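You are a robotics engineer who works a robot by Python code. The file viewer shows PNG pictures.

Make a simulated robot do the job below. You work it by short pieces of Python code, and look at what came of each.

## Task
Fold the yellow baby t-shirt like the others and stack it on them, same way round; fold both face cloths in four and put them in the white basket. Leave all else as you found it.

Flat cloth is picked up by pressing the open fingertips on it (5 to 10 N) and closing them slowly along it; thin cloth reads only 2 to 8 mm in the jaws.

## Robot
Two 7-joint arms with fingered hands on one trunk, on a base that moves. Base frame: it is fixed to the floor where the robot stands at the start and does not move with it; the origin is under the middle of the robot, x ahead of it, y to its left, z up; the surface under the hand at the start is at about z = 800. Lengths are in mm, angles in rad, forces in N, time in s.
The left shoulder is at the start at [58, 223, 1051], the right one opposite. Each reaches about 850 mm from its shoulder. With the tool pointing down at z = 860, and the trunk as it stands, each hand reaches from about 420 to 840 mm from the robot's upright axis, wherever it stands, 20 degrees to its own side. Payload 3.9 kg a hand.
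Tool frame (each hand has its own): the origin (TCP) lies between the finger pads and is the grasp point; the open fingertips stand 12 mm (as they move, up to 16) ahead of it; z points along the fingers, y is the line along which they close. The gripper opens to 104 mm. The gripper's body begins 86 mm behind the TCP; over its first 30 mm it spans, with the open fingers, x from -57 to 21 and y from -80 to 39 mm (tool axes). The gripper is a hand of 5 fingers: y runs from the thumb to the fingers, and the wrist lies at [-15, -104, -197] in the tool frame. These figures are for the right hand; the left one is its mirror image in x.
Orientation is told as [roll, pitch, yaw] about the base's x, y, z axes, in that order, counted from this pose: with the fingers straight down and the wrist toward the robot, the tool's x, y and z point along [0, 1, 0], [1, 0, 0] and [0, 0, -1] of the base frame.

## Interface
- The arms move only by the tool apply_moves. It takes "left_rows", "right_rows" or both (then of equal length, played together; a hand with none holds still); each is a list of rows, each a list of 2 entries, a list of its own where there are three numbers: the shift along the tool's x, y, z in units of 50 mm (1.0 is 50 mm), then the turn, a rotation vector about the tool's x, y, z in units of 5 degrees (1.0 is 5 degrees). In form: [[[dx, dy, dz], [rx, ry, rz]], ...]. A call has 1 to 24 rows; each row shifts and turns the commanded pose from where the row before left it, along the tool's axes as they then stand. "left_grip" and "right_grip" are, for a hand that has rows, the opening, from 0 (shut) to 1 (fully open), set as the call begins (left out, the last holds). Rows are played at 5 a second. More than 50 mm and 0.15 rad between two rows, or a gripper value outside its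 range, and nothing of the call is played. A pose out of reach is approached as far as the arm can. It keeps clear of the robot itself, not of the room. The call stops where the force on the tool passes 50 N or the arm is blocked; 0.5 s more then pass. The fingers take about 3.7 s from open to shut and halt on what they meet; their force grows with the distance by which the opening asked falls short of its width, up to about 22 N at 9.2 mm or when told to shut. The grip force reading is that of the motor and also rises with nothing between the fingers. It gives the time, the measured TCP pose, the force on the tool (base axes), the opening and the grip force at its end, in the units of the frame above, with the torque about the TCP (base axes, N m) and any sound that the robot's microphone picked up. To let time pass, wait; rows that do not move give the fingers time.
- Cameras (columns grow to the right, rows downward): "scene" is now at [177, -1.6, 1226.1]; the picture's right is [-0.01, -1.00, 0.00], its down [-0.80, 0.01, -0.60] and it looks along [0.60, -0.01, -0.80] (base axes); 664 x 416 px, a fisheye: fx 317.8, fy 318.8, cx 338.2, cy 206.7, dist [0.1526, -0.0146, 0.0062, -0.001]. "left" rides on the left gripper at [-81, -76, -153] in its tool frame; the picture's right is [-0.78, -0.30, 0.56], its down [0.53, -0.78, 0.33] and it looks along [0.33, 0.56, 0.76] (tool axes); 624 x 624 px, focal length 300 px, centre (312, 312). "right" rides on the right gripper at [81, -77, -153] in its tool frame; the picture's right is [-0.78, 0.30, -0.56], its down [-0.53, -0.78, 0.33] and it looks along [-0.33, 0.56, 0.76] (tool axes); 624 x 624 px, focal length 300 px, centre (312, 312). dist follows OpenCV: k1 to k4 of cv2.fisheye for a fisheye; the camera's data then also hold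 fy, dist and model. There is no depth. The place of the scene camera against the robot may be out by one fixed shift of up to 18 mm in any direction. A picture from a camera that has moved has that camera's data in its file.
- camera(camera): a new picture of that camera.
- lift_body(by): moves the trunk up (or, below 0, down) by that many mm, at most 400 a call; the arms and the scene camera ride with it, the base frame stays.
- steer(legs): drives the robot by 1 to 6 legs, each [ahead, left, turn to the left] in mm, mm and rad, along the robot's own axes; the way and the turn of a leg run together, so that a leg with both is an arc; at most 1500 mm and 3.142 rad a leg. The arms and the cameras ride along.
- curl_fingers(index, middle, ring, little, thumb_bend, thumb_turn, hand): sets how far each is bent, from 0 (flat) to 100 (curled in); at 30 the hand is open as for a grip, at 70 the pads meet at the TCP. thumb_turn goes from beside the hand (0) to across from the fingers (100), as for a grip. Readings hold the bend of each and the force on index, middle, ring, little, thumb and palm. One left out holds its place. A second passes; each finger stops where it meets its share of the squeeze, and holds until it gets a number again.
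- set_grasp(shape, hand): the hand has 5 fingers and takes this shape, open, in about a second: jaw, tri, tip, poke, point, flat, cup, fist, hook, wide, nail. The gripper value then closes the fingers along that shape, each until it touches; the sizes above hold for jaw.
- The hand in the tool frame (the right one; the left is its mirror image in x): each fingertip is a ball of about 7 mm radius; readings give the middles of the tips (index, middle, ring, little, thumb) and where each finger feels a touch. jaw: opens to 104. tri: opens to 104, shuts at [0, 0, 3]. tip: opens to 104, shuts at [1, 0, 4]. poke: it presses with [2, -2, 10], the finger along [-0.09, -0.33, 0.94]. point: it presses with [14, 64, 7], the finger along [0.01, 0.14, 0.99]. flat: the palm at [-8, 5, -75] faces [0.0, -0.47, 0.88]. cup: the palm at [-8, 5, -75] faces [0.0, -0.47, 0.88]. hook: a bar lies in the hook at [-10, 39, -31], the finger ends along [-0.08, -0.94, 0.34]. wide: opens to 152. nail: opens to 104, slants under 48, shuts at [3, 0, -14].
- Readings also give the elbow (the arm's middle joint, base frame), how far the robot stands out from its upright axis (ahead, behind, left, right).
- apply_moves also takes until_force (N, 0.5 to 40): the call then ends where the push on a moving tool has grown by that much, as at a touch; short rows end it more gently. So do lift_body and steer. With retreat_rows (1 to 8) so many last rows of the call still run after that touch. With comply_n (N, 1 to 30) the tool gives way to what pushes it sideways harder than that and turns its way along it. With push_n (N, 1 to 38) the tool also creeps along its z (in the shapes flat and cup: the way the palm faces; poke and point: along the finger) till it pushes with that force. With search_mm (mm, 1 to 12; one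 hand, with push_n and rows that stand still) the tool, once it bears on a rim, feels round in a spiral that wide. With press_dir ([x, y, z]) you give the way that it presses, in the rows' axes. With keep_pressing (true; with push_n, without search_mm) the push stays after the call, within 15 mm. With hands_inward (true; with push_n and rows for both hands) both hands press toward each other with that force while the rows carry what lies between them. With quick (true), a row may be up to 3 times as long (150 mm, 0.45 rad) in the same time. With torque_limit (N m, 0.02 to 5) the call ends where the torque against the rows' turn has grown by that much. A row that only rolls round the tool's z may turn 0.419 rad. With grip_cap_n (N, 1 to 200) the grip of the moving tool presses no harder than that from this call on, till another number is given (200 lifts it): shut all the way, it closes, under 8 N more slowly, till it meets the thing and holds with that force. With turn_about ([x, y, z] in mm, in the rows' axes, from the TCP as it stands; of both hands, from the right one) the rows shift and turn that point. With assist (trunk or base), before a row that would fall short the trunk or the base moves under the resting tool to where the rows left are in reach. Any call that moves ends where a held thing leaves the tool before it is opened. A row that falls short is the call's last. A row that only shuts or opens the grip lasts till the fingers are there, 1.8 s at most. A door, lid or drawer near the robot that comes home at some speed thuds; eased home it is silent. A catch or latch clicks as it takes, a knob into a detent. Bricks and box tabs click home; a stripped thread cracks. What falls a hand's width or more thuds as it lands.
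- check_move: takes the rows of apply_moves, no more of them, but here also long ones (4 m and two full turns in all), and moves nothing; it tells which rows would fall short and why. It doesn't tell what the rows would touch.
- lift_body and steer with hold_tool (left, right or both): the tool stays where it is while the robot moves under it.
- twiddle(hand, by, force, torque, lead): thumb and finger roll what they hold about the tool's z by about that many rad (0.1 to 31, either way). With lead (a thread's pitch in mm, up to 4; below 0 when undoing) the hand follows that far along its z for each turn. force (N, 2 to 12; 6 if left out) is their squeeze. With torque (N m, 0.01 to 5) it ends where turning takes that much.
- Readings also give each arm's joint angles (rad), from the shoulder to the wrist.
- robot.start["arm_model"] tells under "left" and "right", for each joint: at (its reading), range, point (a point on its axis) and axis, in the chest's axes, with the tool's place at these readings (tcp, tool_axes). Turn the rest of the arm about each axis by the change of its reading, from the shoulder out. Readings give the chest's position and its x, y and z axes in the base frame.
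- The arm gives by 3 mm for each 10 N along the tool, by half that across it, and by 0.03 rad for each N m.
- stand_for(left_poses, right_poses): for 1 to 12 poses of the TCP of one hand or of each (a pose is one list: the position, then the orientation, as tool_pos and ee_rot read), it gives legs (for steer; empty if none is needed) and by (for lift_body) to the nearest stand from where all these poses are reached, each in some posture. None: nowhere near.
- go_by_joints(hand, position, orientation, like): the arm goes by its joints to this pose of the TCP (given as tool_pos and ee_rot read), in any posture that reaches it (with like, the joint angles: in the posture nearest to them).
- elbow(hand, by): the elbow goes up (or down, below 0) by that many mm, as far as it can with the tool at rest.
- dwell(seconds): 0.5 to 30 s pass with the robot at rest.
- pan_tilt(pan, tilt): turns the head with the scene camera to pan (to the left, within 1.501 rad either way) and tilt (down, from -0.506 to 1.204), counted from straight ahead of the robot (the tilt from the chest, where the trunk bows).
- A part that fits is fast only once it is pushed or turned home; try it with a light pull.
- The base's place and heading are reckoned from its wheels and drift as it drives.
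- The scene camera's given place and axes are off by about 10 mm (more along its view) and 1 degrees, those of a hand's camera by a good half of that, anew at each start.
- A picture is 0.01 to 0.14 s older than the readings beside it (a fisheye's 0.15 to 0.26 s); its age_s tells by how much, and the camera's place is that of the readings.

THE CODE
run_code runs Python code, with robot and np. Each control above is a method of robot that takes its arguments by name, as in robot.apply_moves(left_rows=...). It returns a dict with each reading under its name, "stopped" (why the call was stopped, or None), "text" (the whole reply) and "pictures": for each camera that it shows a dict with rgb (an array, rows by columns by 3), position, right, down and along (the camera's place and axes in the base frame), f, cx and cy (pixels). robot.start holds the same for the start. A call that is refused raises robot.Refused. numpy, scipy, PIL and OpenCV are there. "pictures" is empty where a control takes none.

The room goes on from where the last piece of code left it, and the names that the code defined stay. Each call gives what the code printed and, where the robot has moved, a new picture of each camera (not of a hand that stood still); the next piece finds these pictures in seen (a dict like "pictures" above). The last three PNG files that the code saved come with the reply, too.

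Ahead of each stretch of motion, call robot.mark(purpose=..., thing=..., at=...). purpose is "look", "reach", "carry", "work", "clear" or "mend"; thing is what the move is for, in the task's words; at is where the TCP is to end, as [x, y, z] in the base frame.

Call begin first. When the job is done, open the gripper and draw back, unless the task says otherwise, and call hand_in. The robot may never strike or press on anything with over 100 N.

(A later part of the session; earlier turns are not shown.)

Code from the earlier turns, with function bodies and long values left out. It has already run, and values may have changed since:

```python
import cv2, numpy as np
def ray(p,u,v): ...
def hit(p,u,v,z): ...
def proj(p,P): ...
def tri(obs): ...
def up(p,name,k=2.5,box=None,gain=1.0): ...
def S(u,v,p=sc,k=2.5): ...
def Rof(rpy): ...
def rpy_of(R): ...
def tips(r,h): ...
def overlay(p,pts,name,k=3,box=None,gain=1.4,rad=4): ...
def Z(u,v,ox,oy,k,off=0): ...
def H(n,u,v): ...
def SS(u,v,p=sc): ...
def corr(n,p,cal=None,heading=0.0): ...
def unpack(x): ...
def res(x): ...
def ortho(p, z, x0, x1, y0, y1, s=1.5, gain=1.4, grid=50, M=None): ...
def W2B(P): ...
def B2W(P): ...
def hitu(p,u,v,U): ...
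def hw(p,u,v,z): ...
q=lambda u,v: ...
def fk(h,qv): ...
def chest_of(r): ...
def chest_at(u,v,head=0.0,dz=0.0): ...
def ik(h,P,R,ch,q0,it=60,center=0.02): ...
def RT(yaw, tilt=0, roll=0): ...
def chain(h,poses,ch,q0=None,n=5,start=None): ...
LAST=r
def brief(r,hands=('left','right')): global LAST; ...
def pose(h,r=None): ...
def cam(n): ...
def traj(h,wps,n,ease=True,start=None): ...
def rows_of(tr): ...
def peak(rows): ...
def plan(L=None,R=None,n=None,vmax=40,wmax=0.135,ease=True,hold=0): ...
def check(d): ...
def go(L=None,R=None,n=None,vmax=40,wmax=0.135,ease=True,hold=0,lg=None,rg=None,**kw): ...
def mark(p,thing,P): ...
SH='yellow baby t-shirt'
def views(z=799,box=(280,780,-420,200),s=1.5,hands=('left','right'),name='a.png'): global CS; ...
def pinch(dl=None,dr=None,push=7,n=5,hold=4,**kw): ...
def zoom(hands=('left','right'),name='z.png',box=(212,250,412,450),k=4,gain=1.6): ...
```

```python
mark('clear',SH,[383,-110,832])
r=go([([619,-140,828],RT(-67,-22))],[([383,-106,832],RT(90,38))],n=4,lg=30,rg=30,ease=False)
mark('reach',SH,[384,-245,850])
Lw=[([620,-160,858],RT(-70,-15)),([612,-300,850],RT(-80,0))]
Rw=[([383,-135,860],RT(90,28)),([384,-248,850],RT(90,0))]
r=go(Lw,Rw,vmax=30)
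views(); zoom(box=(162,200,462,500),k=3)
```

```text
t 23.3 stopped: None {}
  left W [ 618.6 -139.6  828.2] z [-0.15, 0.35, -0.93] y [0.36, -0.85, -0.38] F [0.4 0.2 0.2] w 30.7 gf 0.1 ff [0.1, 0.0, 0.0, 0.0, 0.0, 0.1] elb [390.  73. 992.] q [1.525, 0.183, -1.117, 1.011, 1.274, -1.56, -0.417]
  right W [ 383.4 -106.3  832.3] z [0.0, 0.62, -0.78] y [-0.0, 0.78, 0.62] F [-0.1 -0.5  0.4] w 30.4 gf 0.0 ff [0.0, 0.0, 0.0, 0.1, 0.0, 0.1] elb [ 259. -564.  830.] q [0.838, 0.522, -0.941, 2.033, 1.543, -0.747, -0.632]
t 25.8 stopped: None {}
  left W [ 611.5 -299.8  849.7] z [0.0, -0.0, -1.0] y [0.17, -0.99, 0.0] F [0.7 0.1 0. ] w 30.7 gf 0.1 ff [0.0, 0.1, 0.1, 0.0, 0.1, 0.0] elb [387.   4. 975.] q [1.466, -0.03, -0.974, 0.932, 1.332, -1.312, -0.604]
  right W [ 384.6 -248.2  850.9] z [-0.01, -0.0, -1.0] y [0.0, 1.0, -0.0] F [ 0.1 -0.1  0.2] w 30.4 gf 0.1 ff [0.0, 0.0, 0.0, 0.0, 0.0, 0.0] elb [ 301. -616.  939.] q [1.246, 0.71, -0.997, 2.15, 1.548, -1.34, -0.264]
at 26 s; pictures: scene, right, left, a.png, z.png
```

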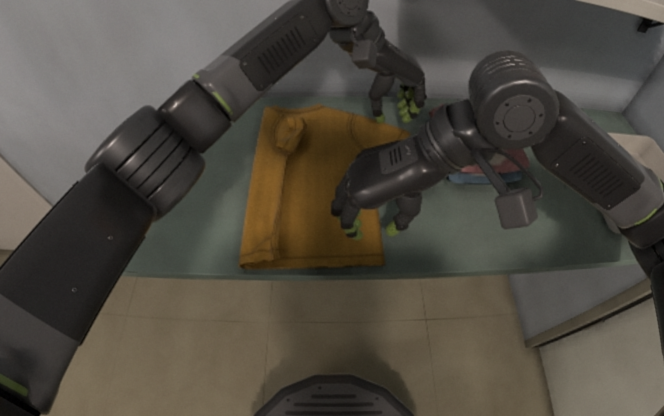

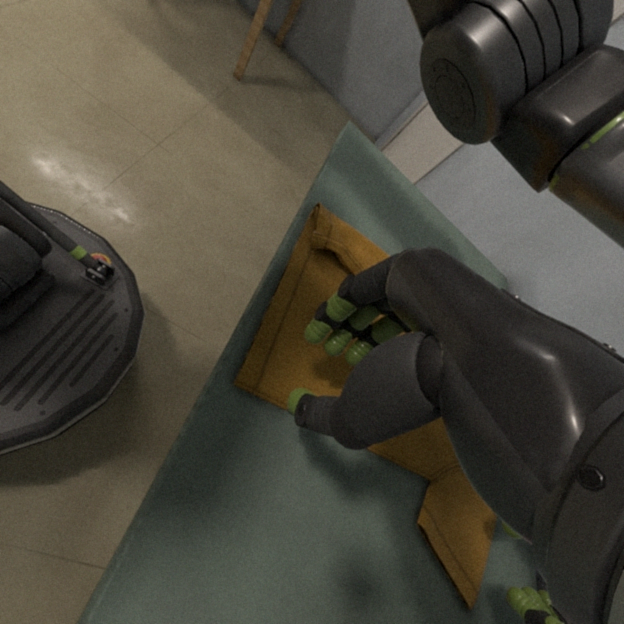

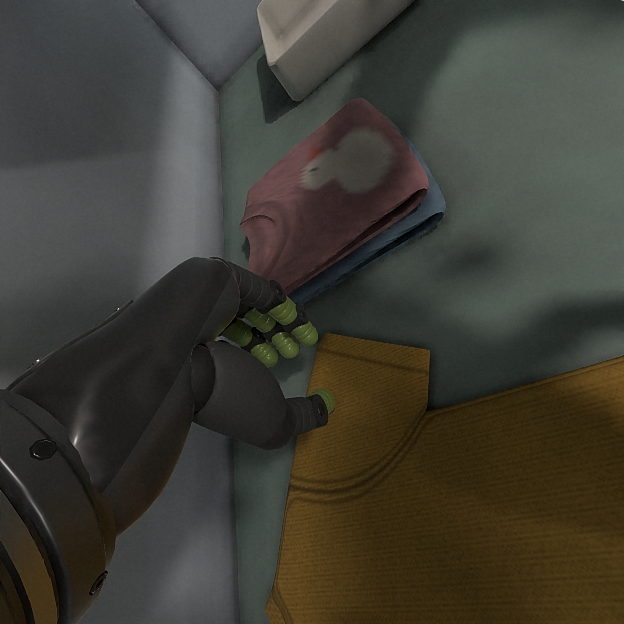

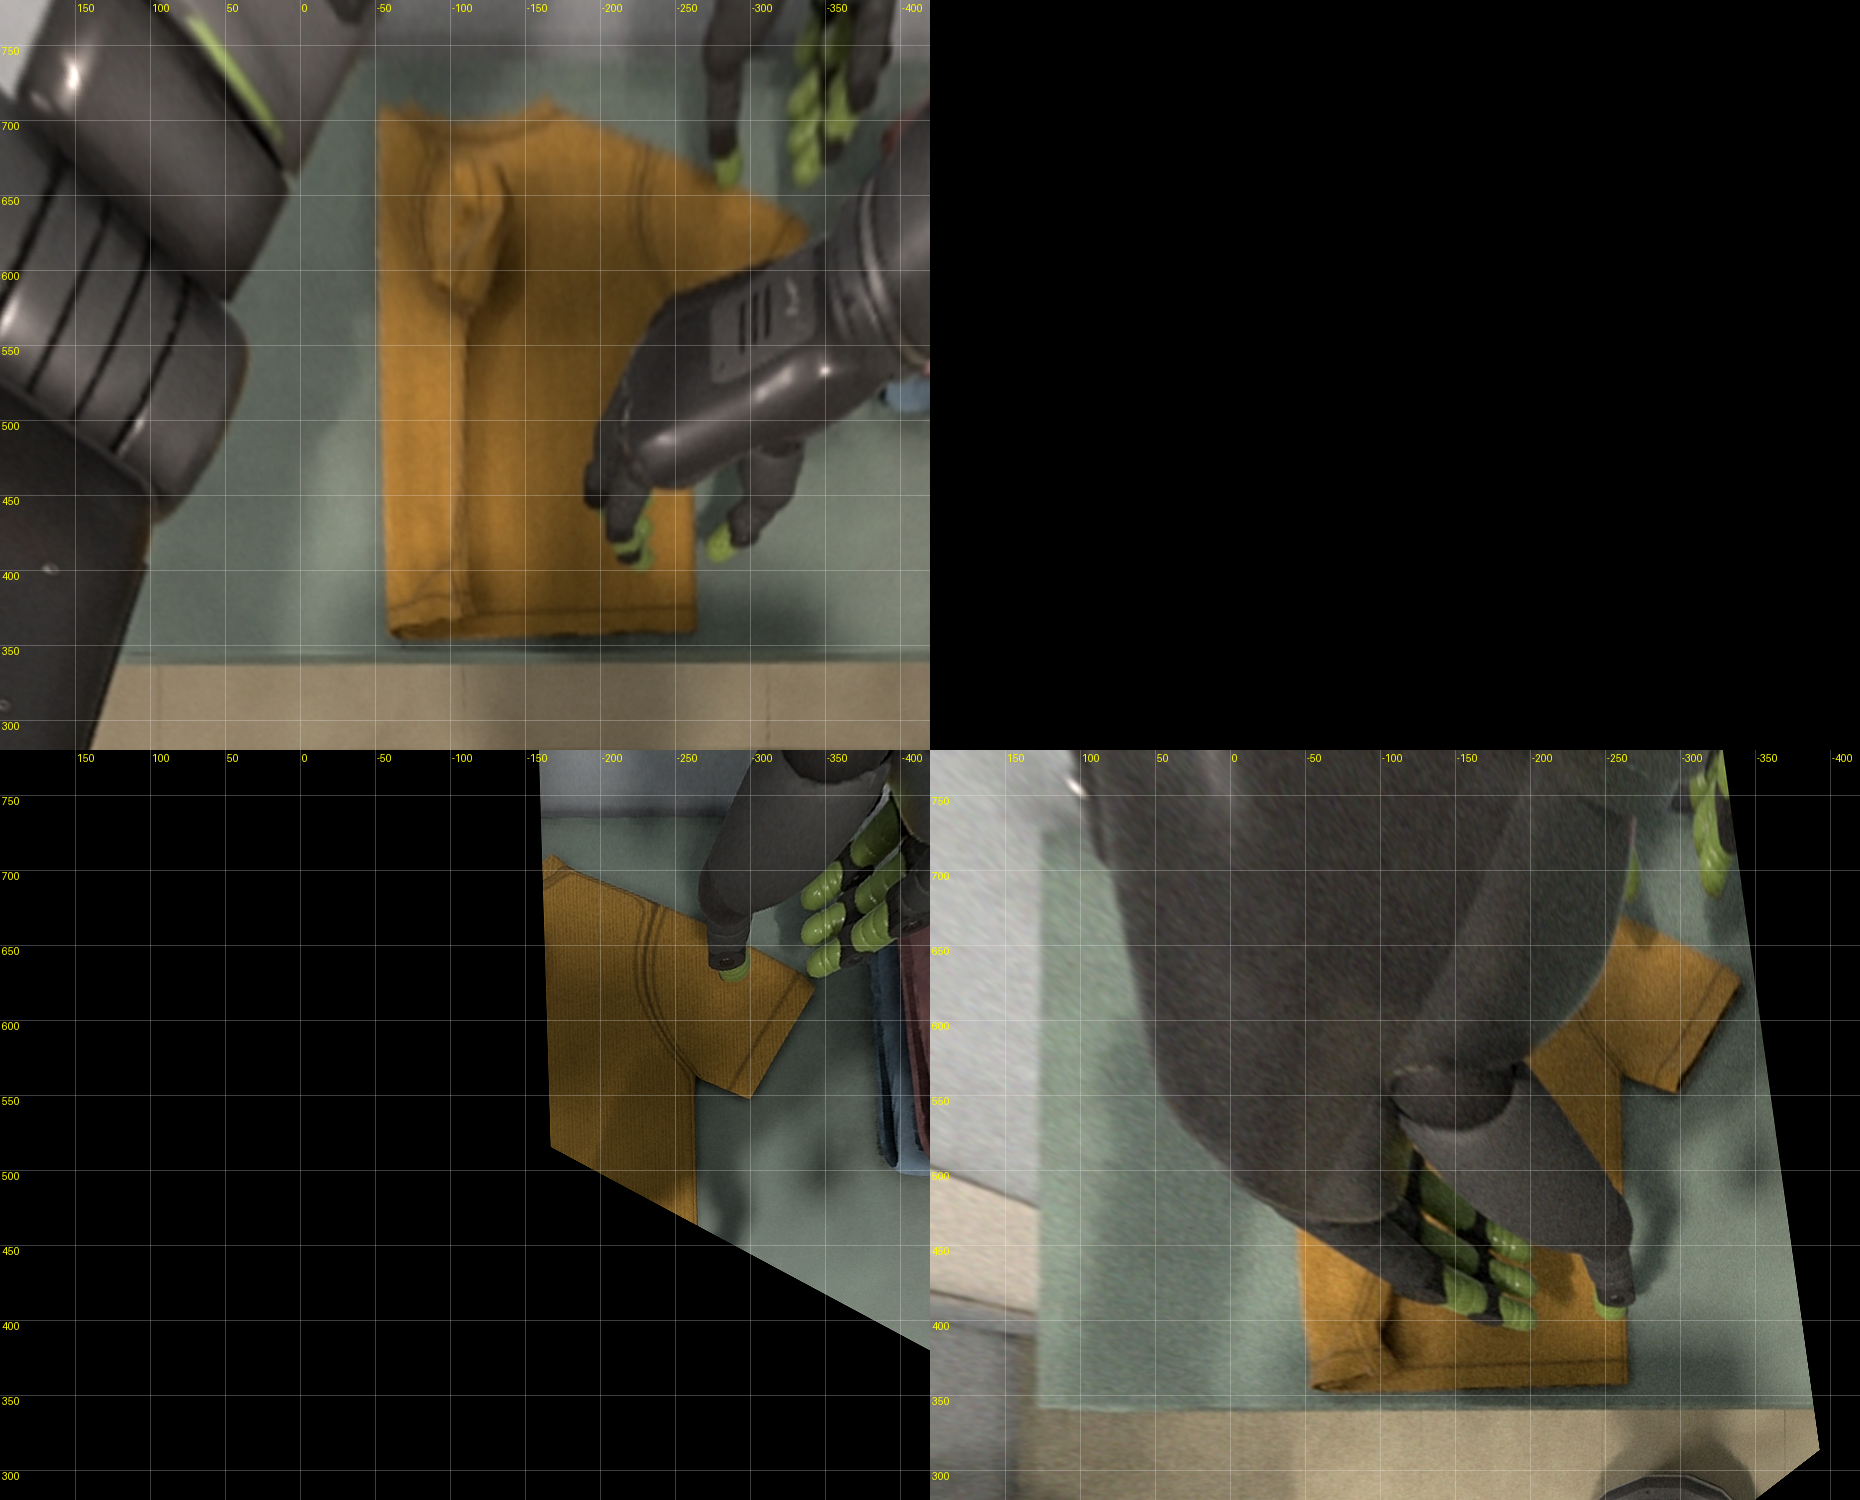

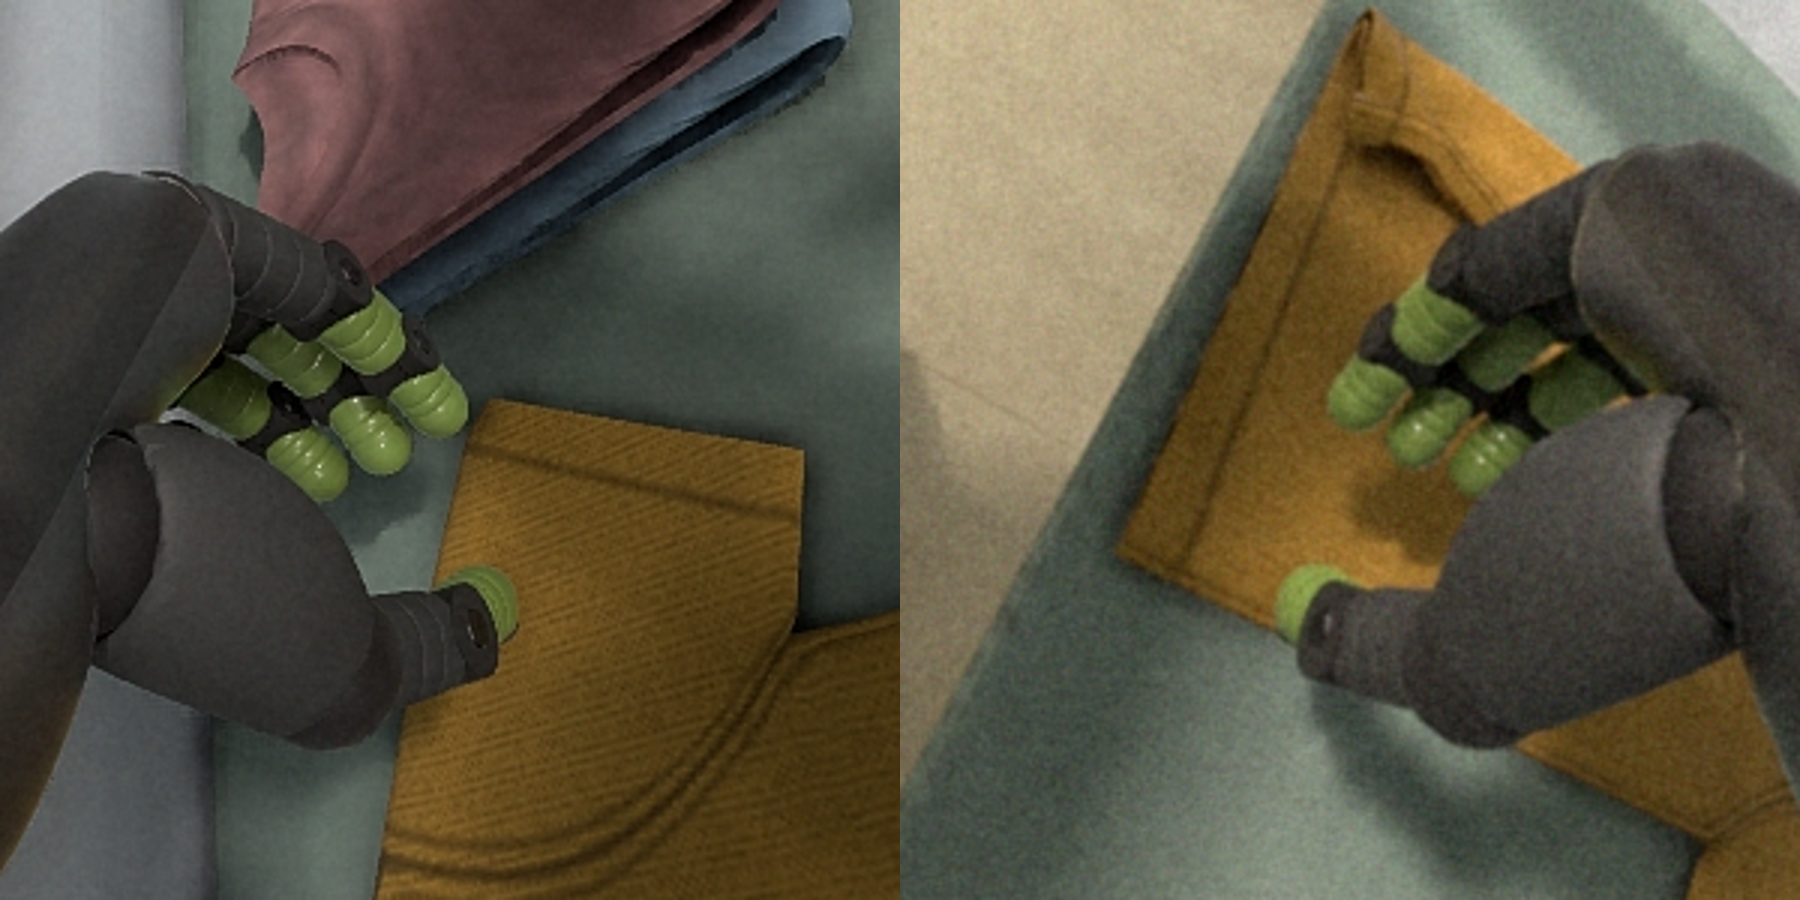

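```python
def avgcam(n,k=4):
    ps=[cam(n) for _ in range(k)]; p=dict(ps[0]); p['rgb']=np.mean([q_['rgb'] for q_ in ps],0).astype(np.uint8); return p
c=avgcam('scene'); overlay(c,[],'a.png',k=8,box=(235,90,395,200),gain=1.6)
```

```text
at 26 s; pictures: a.png
```

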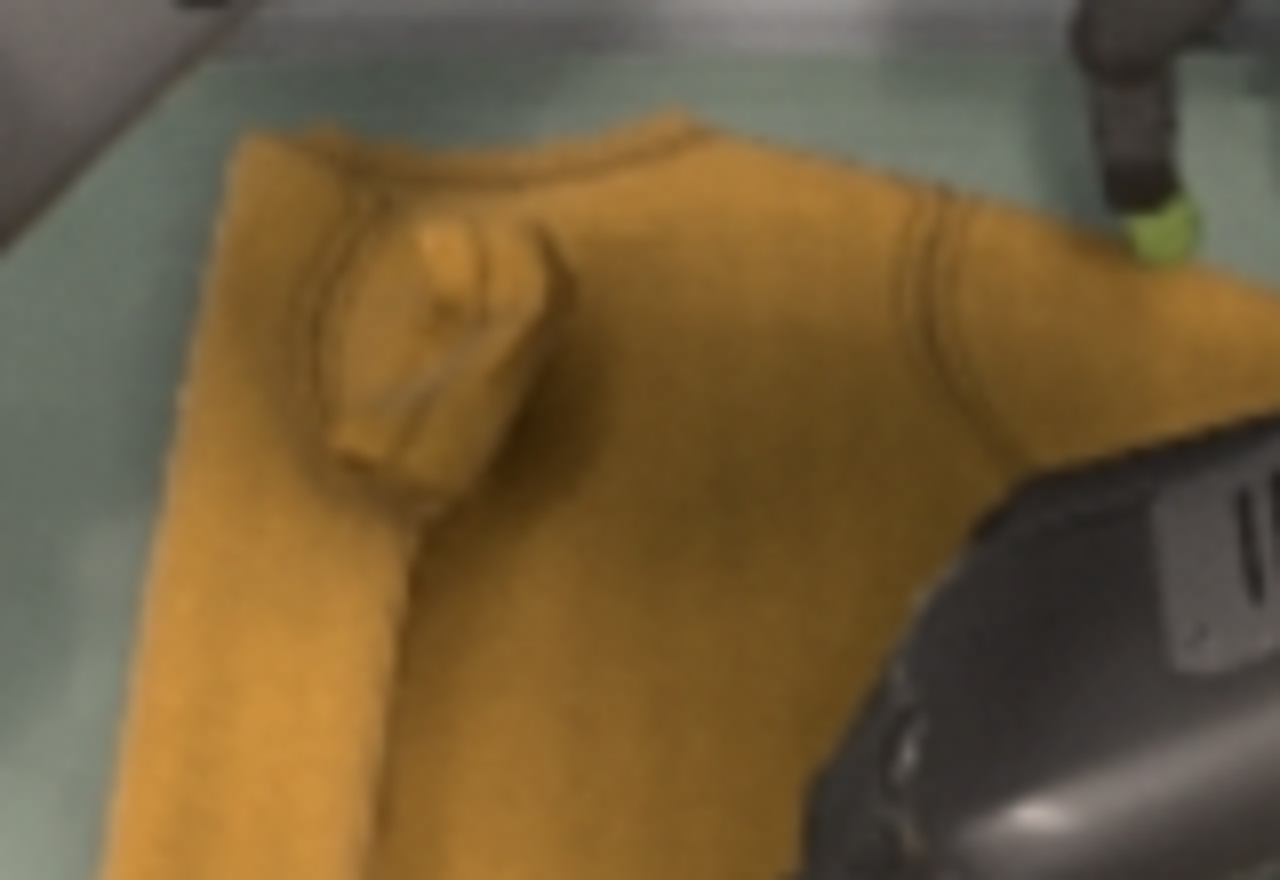

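```python
mark('mend',SH,[600,-185,845])
Lw=[([604,-150,868],RT(-82,-8)),([598,-70,856],RT(-85,-12)),([598,-62,828],RT(-85,-12))]
r=go(Lw,None,vmax=36)
r=go([([598,-110,826.5],RT(-85,-12)),([598,-160,824],RT(-85,-12)),([600,-190,845],RT(-85,-8))],None,vmax=14)
views(hands=('left',)); zoom(('left',),box=(112,162,512,562),k=2.5)
```

```text
t 28.3 stopped: None {}
  left W [597.1 -61.  827.8] z [-0.02, 0.21, -0.98] y [0.09, -0.97, -0.21] F [0.8 0.  0.1] w 30.7 gf 0.1 ff [0.0, 0.0, 0.1, 0.1, 0.1, 0.0] elb [359. 160. 962.] q [1.405, 0.454, -0.97, 1.248, 1.447, -1.573, -0.799]
t 31.0 stopped: None {}
  left W [ 600.6 -190.6  844.8] z [-0.02, 0.14, -0.99] y [0.09, -0.99, -0.14] F [ 0.5  0.  -0.1] w 30.7 gf 0.1 ff [0.0, 0.1, 0.0, 0.0, 0.0, 0.0] elb [386.  76. 974.] q [1.468, 0.19, -1.011, 1.112, 1.408, -1.492, -0.674]
at 31 s; pictures: scene, left, a.png, z.png
```

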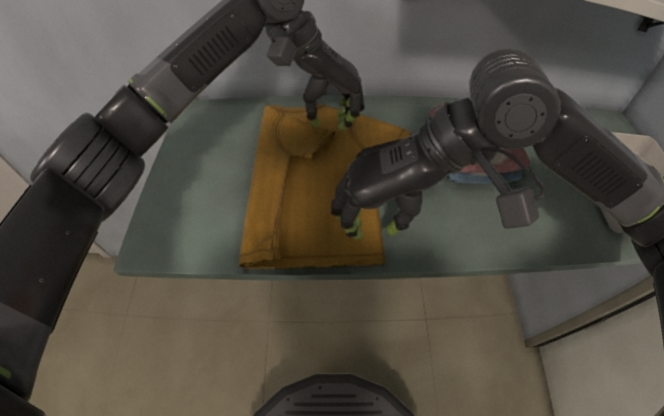

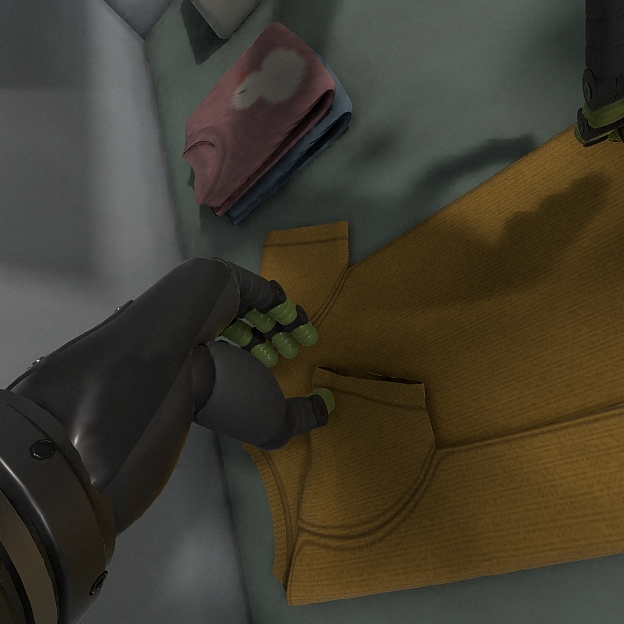

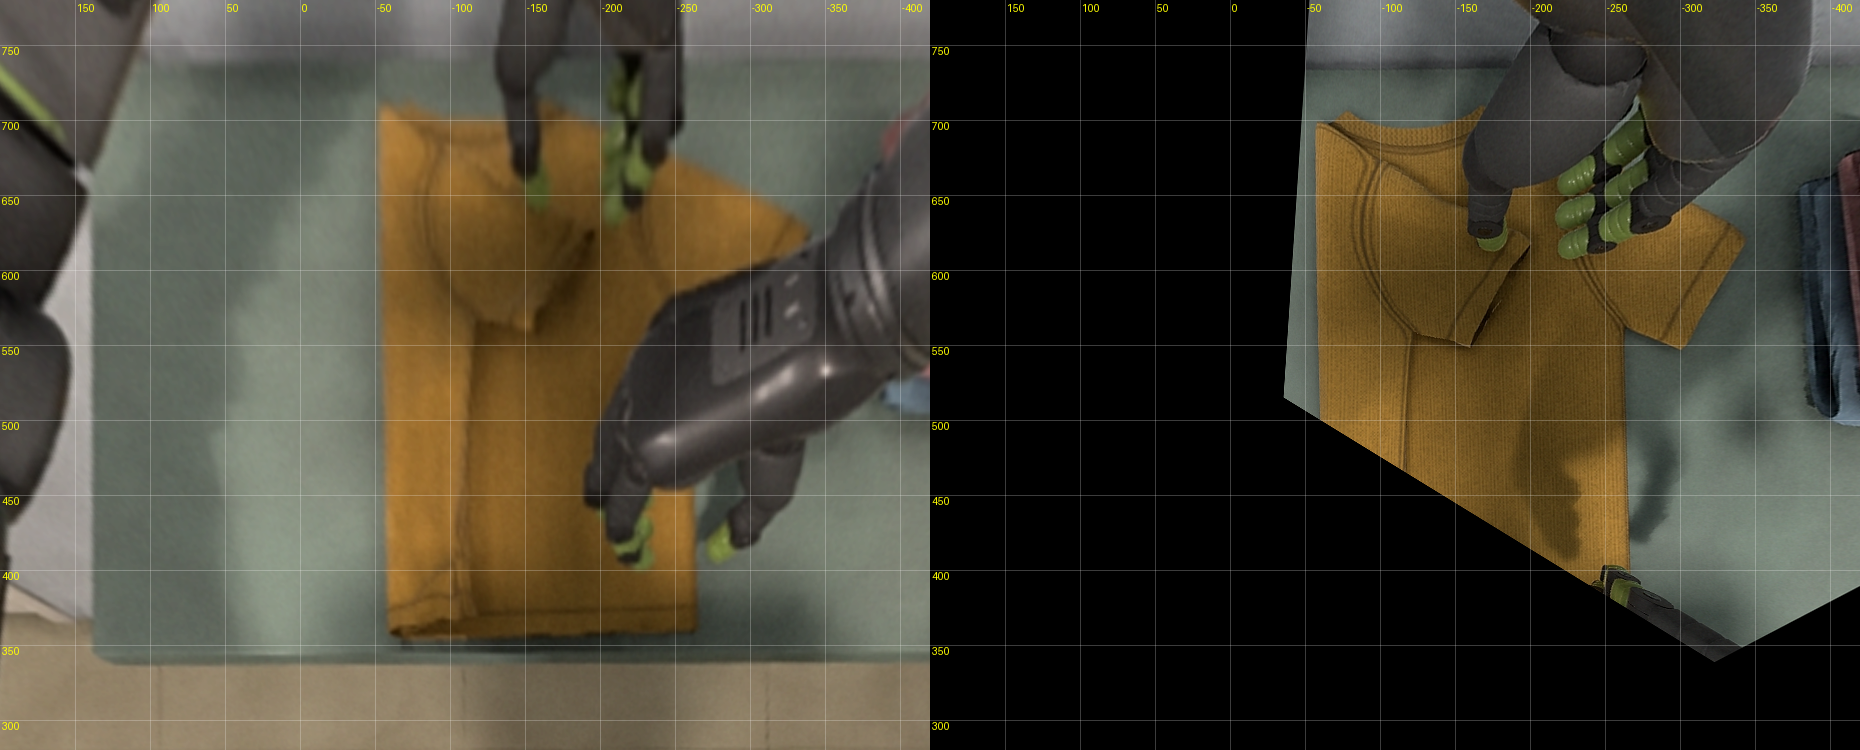

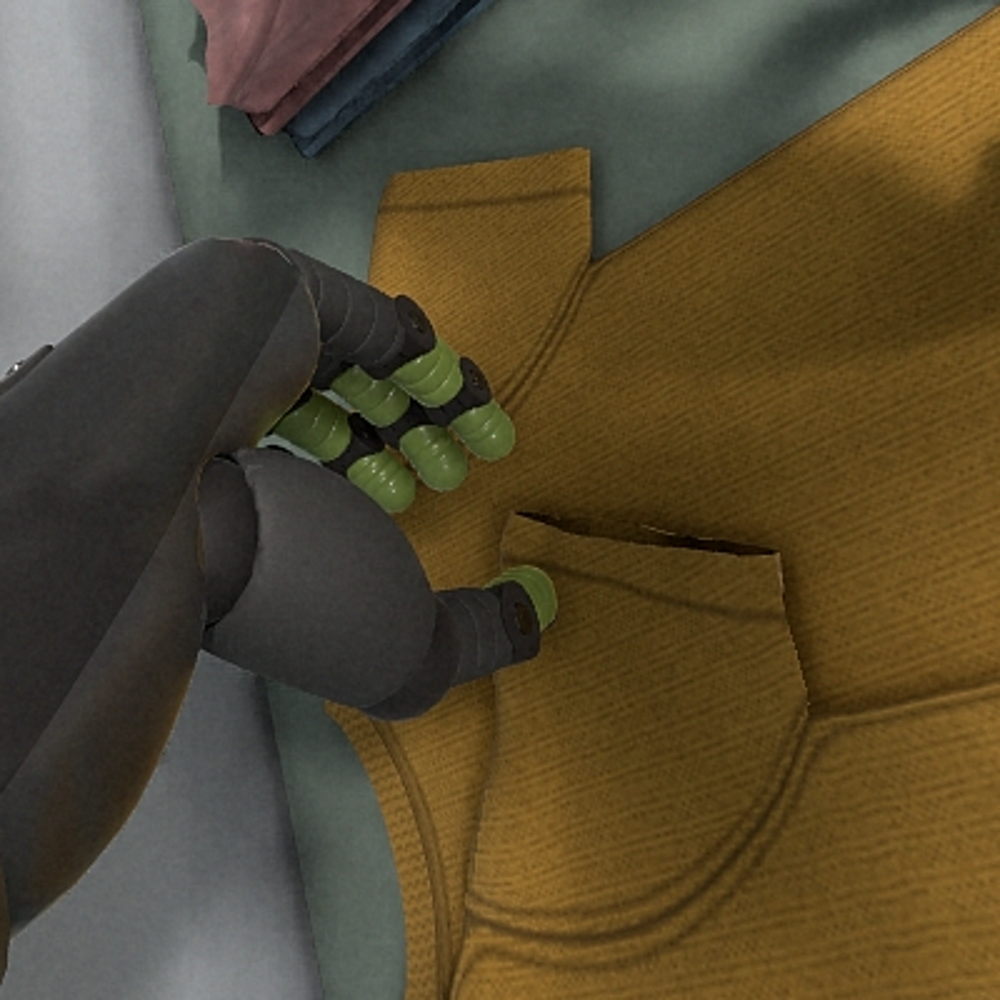

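```python
mark('reach',SH,[380,-249,813])
r=go([([605,-290,842],RT(-89,-2)),([606,-315,822],RT(-90,0))],[([382,-248,835],RT(90,3)),([380,-249,822],RT(90,6))],vmax=28)
r=go([([606,-315,815],RT(-90,0))],[([380,-249,815],RT(90,6))],n=2,hold=5,push_n=7)
print(B2W(tips(r,'left')),B2W(tips(r,'right')))
zoom(name='y.png',box=(162,200,462,500),k=3)
```

```text
t 33.3 stopped: None {}
  left W [ 606.  -315.4  822.3] z [0.0, 0.0, -1.0] y [-0.0, -1.0, -0.0] F [0.8 0.  0.2] w 30.7 gf 0.1 ff [0.1, 0.0, 0.0, 0.0, 0.1, 0.0] elb [388. -16. 987.] q [1.515, -0.089, -1.115, 0.757, 1.539, -1.274, -0.85]
  right W [ 380.1 -248.3  821.9] z [-0.0, 0.1, -1.0] y [-0.01, 1.0, 0.1] F [-0.1 -0.3  0.4] w 30.4 gf 0.0 ff [0.0, 0.1, 0.0, 0.0, 0.0, 0.0] elb [ 274. -634.  919.] q [1.129, 0.784, -0.997, 2.171, 1.538, -1.192, -0.374]
t 34.9 stopped: None {}
  left W [ 605.8 -315.9  812.8] z [0.01, -0.0, -1.0] y [-0.0, -1.0, 0.0] F [0.5 1.1 8.2] w 28.5 gf 0.1 ff [0.0, 0.1, 0.0, 0.0, 0.1, 0.0] elb [388. -15. 980.] q [1.494, -0.087, -1.114, 0.761, 1.529, -1.253, -0.862]
  right W [ 380.4 -248.4  814.9] z [0.01, 0.11, -0.99] y [0.0, 0.99, 0.11] F [-0.6 -1.3  7.1] w 28.5 gf 0.0 ff [0.0, 0.1, 0.0, 0.1, 6.6, 0.0] elb [ 271. -635.  916.] q [1.107, 0.789, -1.0, 2.169, 1.517, -1.173, -0.384]
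[[ 600.3 -337.6  809.7]
 [ 617.  -337.7  809.2]
 [ 634.6 -339.   812.4]
 [ 648.9 -340.7  825.3]
 [ 605.6 -293.2  810. ]] [[ 374.9 -226.   813.3]
 [ 391.7 -225.5  813.5]
 [ 407.4 -226.6  817.8]
 [ 422.2 -225.6  829.8]
 [ 380.9 -271.2  809.9]]
at 35 s; pictures: scene, right, left, y.png
```

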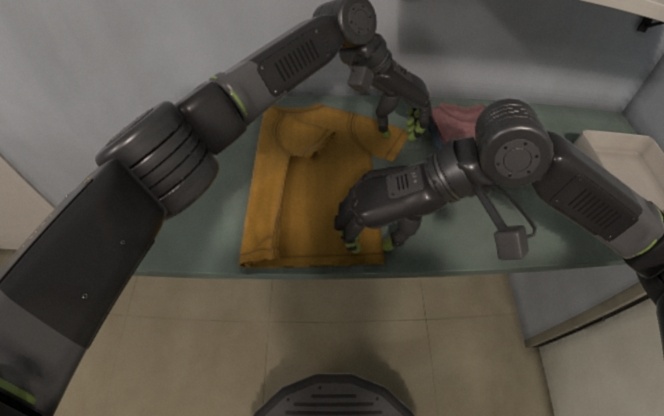

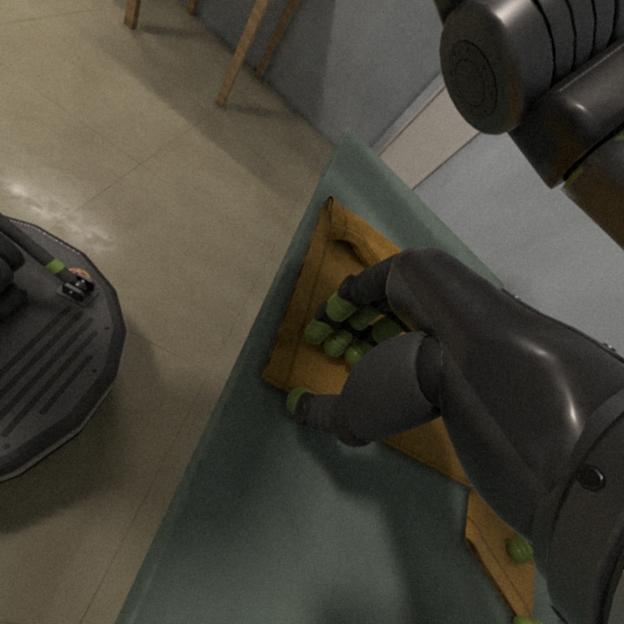

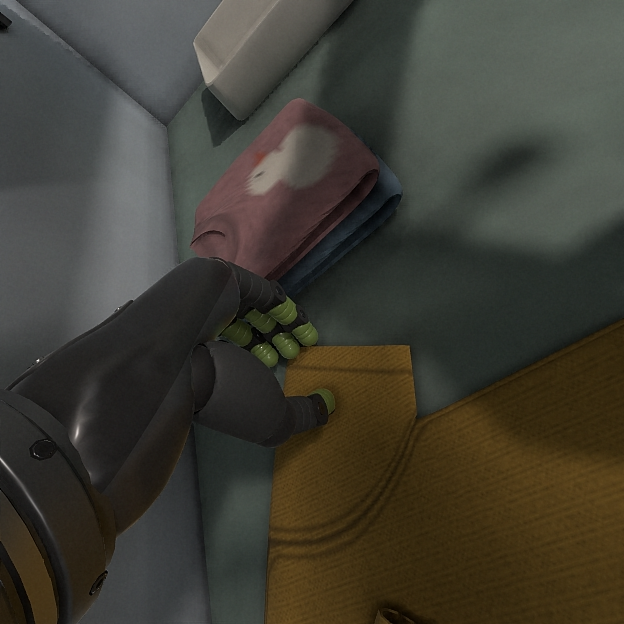

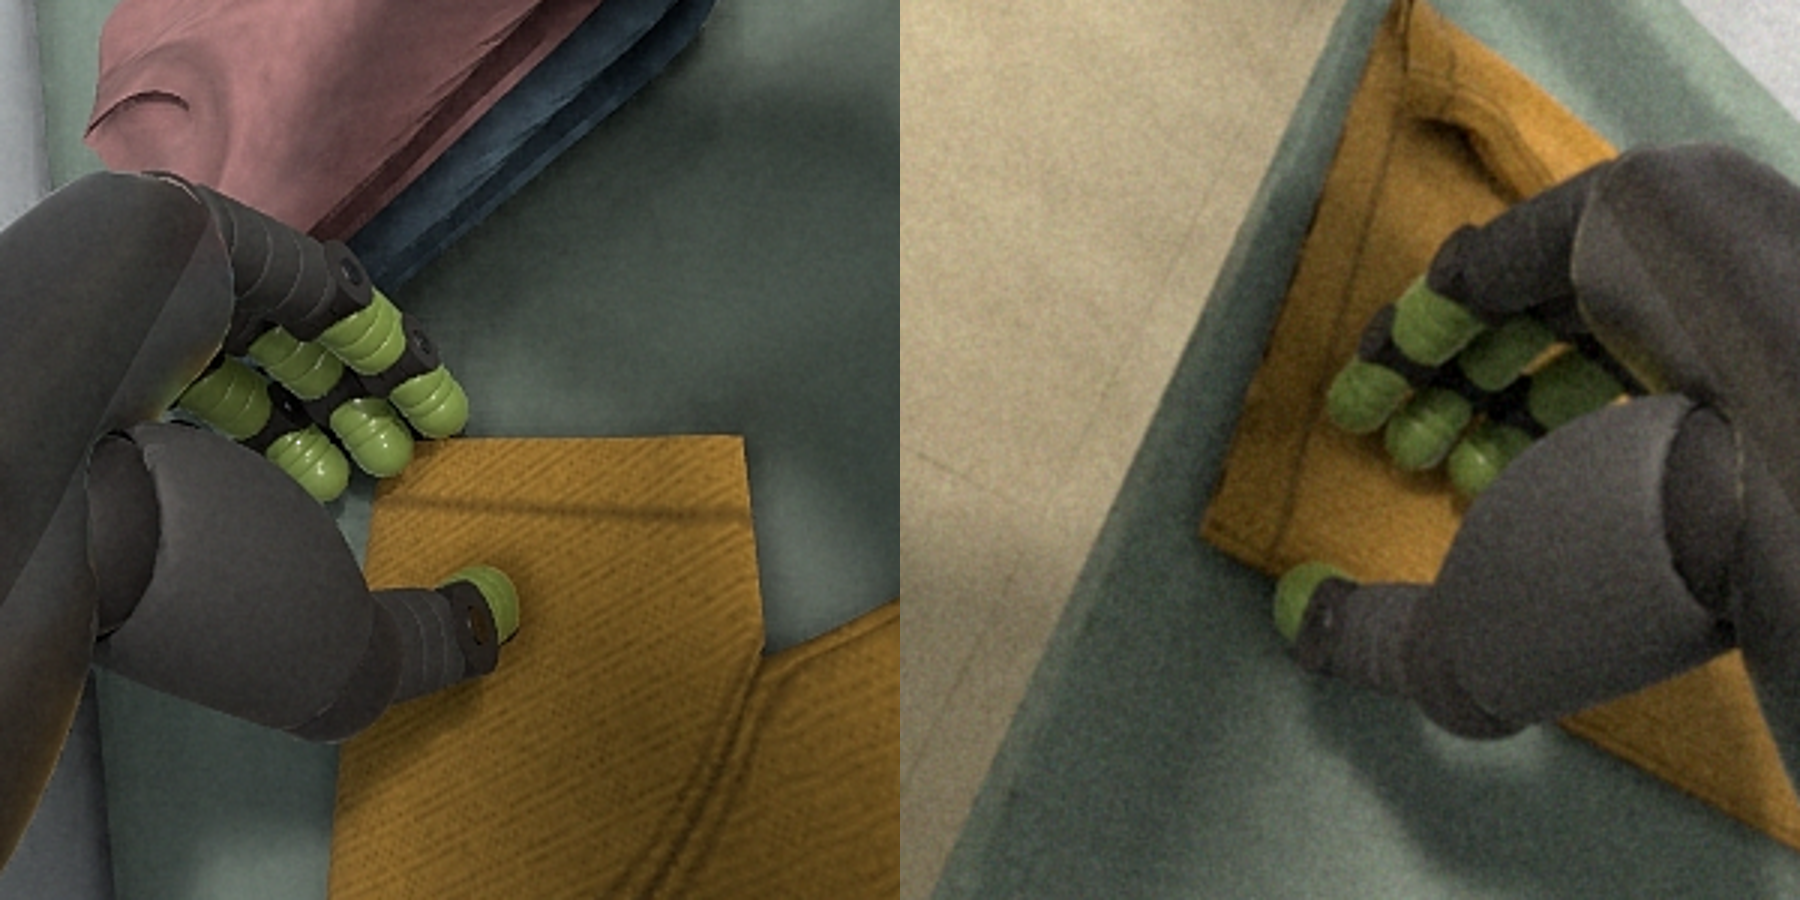

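```python
mark('work',SH,[380,-236,813])
r=go([([605.8,-315.9,812.8],RT(-90,0))],[([380,-249,813],RT(90,1))],n=2,hold=2,push_n=7)
r=pinch(-13,13)
zoom()
```

```text
t 36.3 stopped: None {}
  left W [ 606.  -316.   812.5] z [-0.0, -0.01, -1.0] y [-0.0, -1.0, 0.01] F [0.8 0.6 6.1] w 32.6 gf 3.9 ff [0.0, 0.0, 0.0, 0.0, 0.0, 0.0] elb [387. -18. 981.] q [1.497, -0.096, -1.108, 0.738, 1.538, -1.262, -0.873]
  right W [ 380.1 -248.6  812.2] z [-0.0, 0.03, -1.0] y [-0.0, 1.0, 0.03] F [0.6 0.3 5.3] w 33.0 gf 0.0 ff [0.0, 0.0, 0.1, 0.0, 0.0, 0.0] elb [ 284. -626.  920.] q [1.154, 0.749, -1.037, 2.161, 1.485, -1.246, -0.33]
t 38.6 stopped: None {}
  left W [ 605.7 -303.4  811.7] z [-0.01, -0.01, -1.0] y [-0.0, -1.0, 0.01] F [ 0.4 -0.4  7.1] w 3.5 gf 21.5 ff [0.0, 0.0, 0.0, 0.0, 0.0, 0.1] elb [388.  -5. 977.] q [1.484, -0.056, -1.101, 0.787, 1.536, -1.271, -0.866]
  right W [ 379.9 -235.8  813.1] z [-0.0, 0.02, -1.0] y [-0.01, 1.0, 0.02] F [-1.  -0.5  6.3] w 0.0 gf 21.8 ff [0.1, 0.1, 0.0, 0.0, 0.0, 0.0] elb [ 292. -614.  918.] q [1.166, 0.707, -1.051, 2.149, 1.461, -1.255, -0.298]
at 39 s; pictures: scene, right, left, z.png
```

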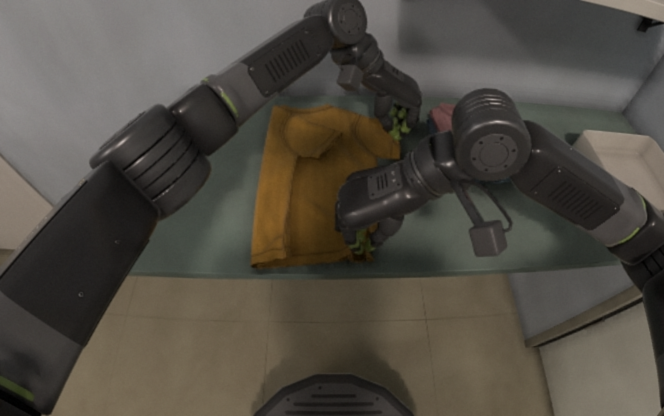

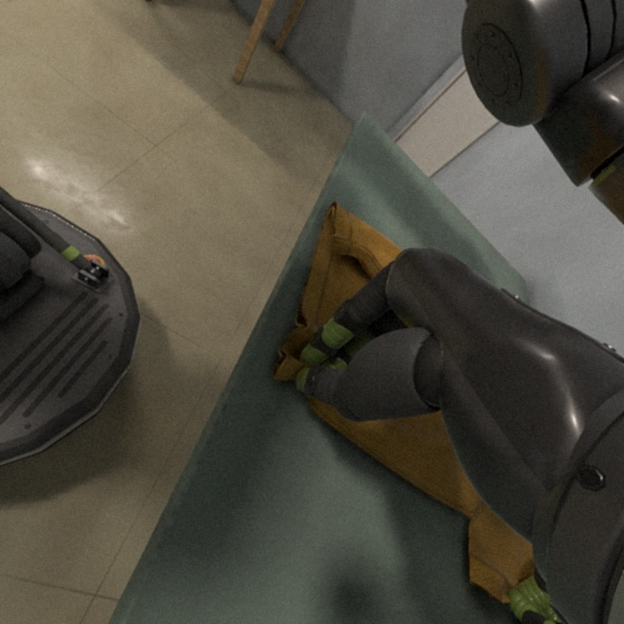

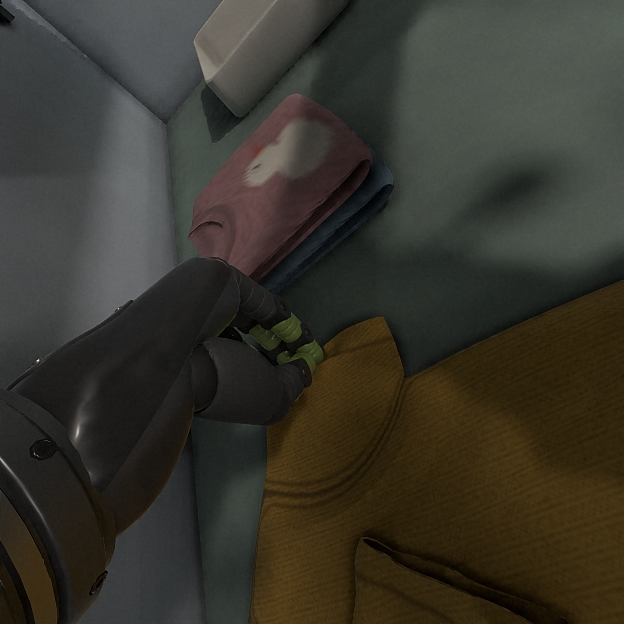

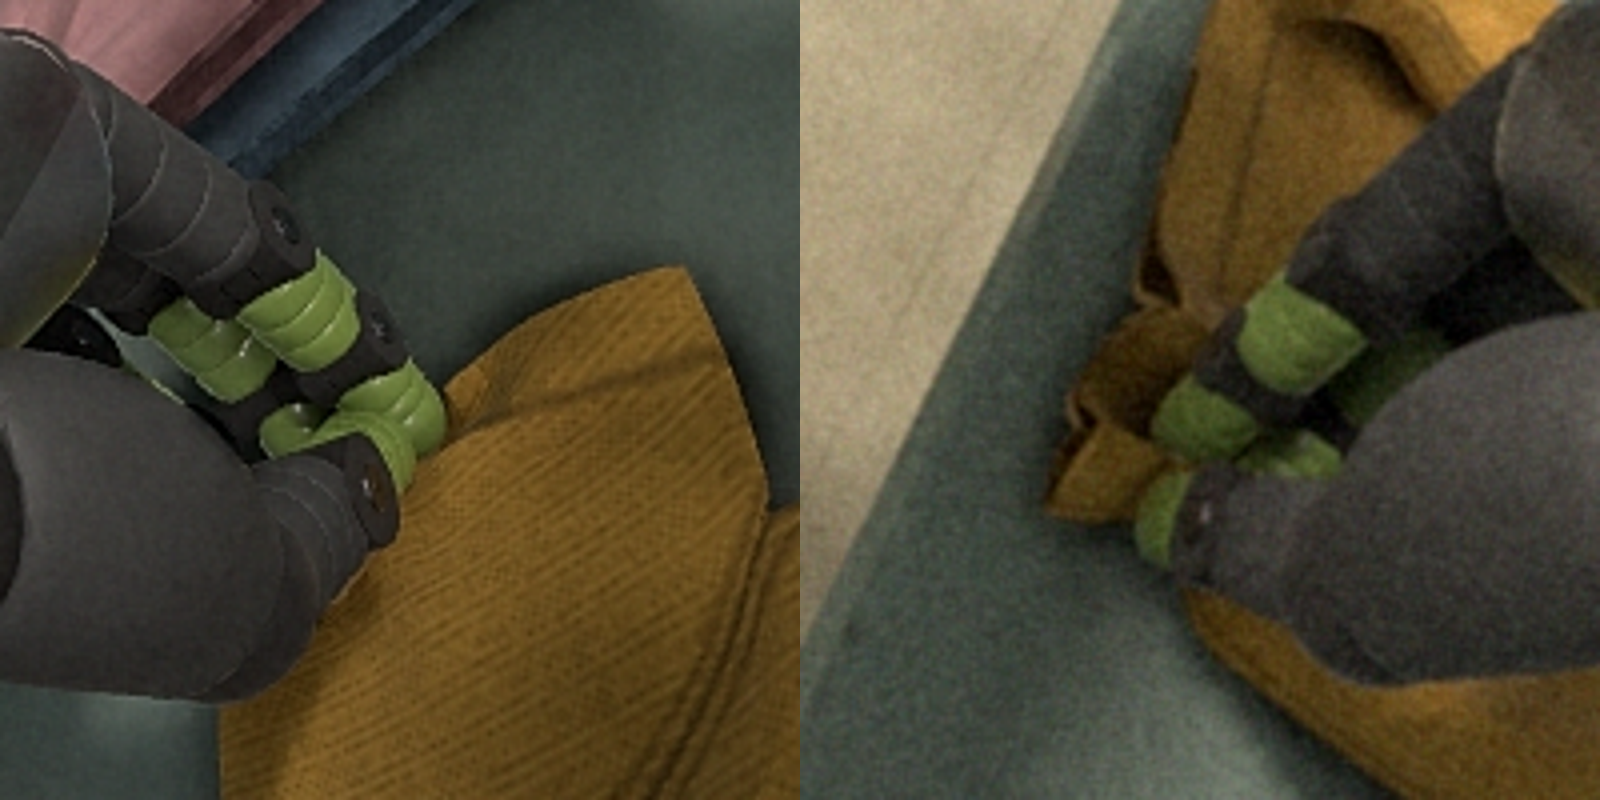

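```python
views()
print(LAST['left_fingertips'],LAST['right_fingertips'])
```

```text
[[-5.1, 7.1, 3.2], [11.3, 6.3, 3.4], [28.5, 3.0, 0.2], [43.2, 4.0, -11.9], [1.3, 2.6, -2.1]] [[2.6, 4.3, 4.0], [-13.4, 1.6, 4.1], [-26.3, -0.5, 1.9], [-42.6, 2.2, -13.0], [-0.2, -9.2, 3.6]]
at 39 s; pictures: a.png
```

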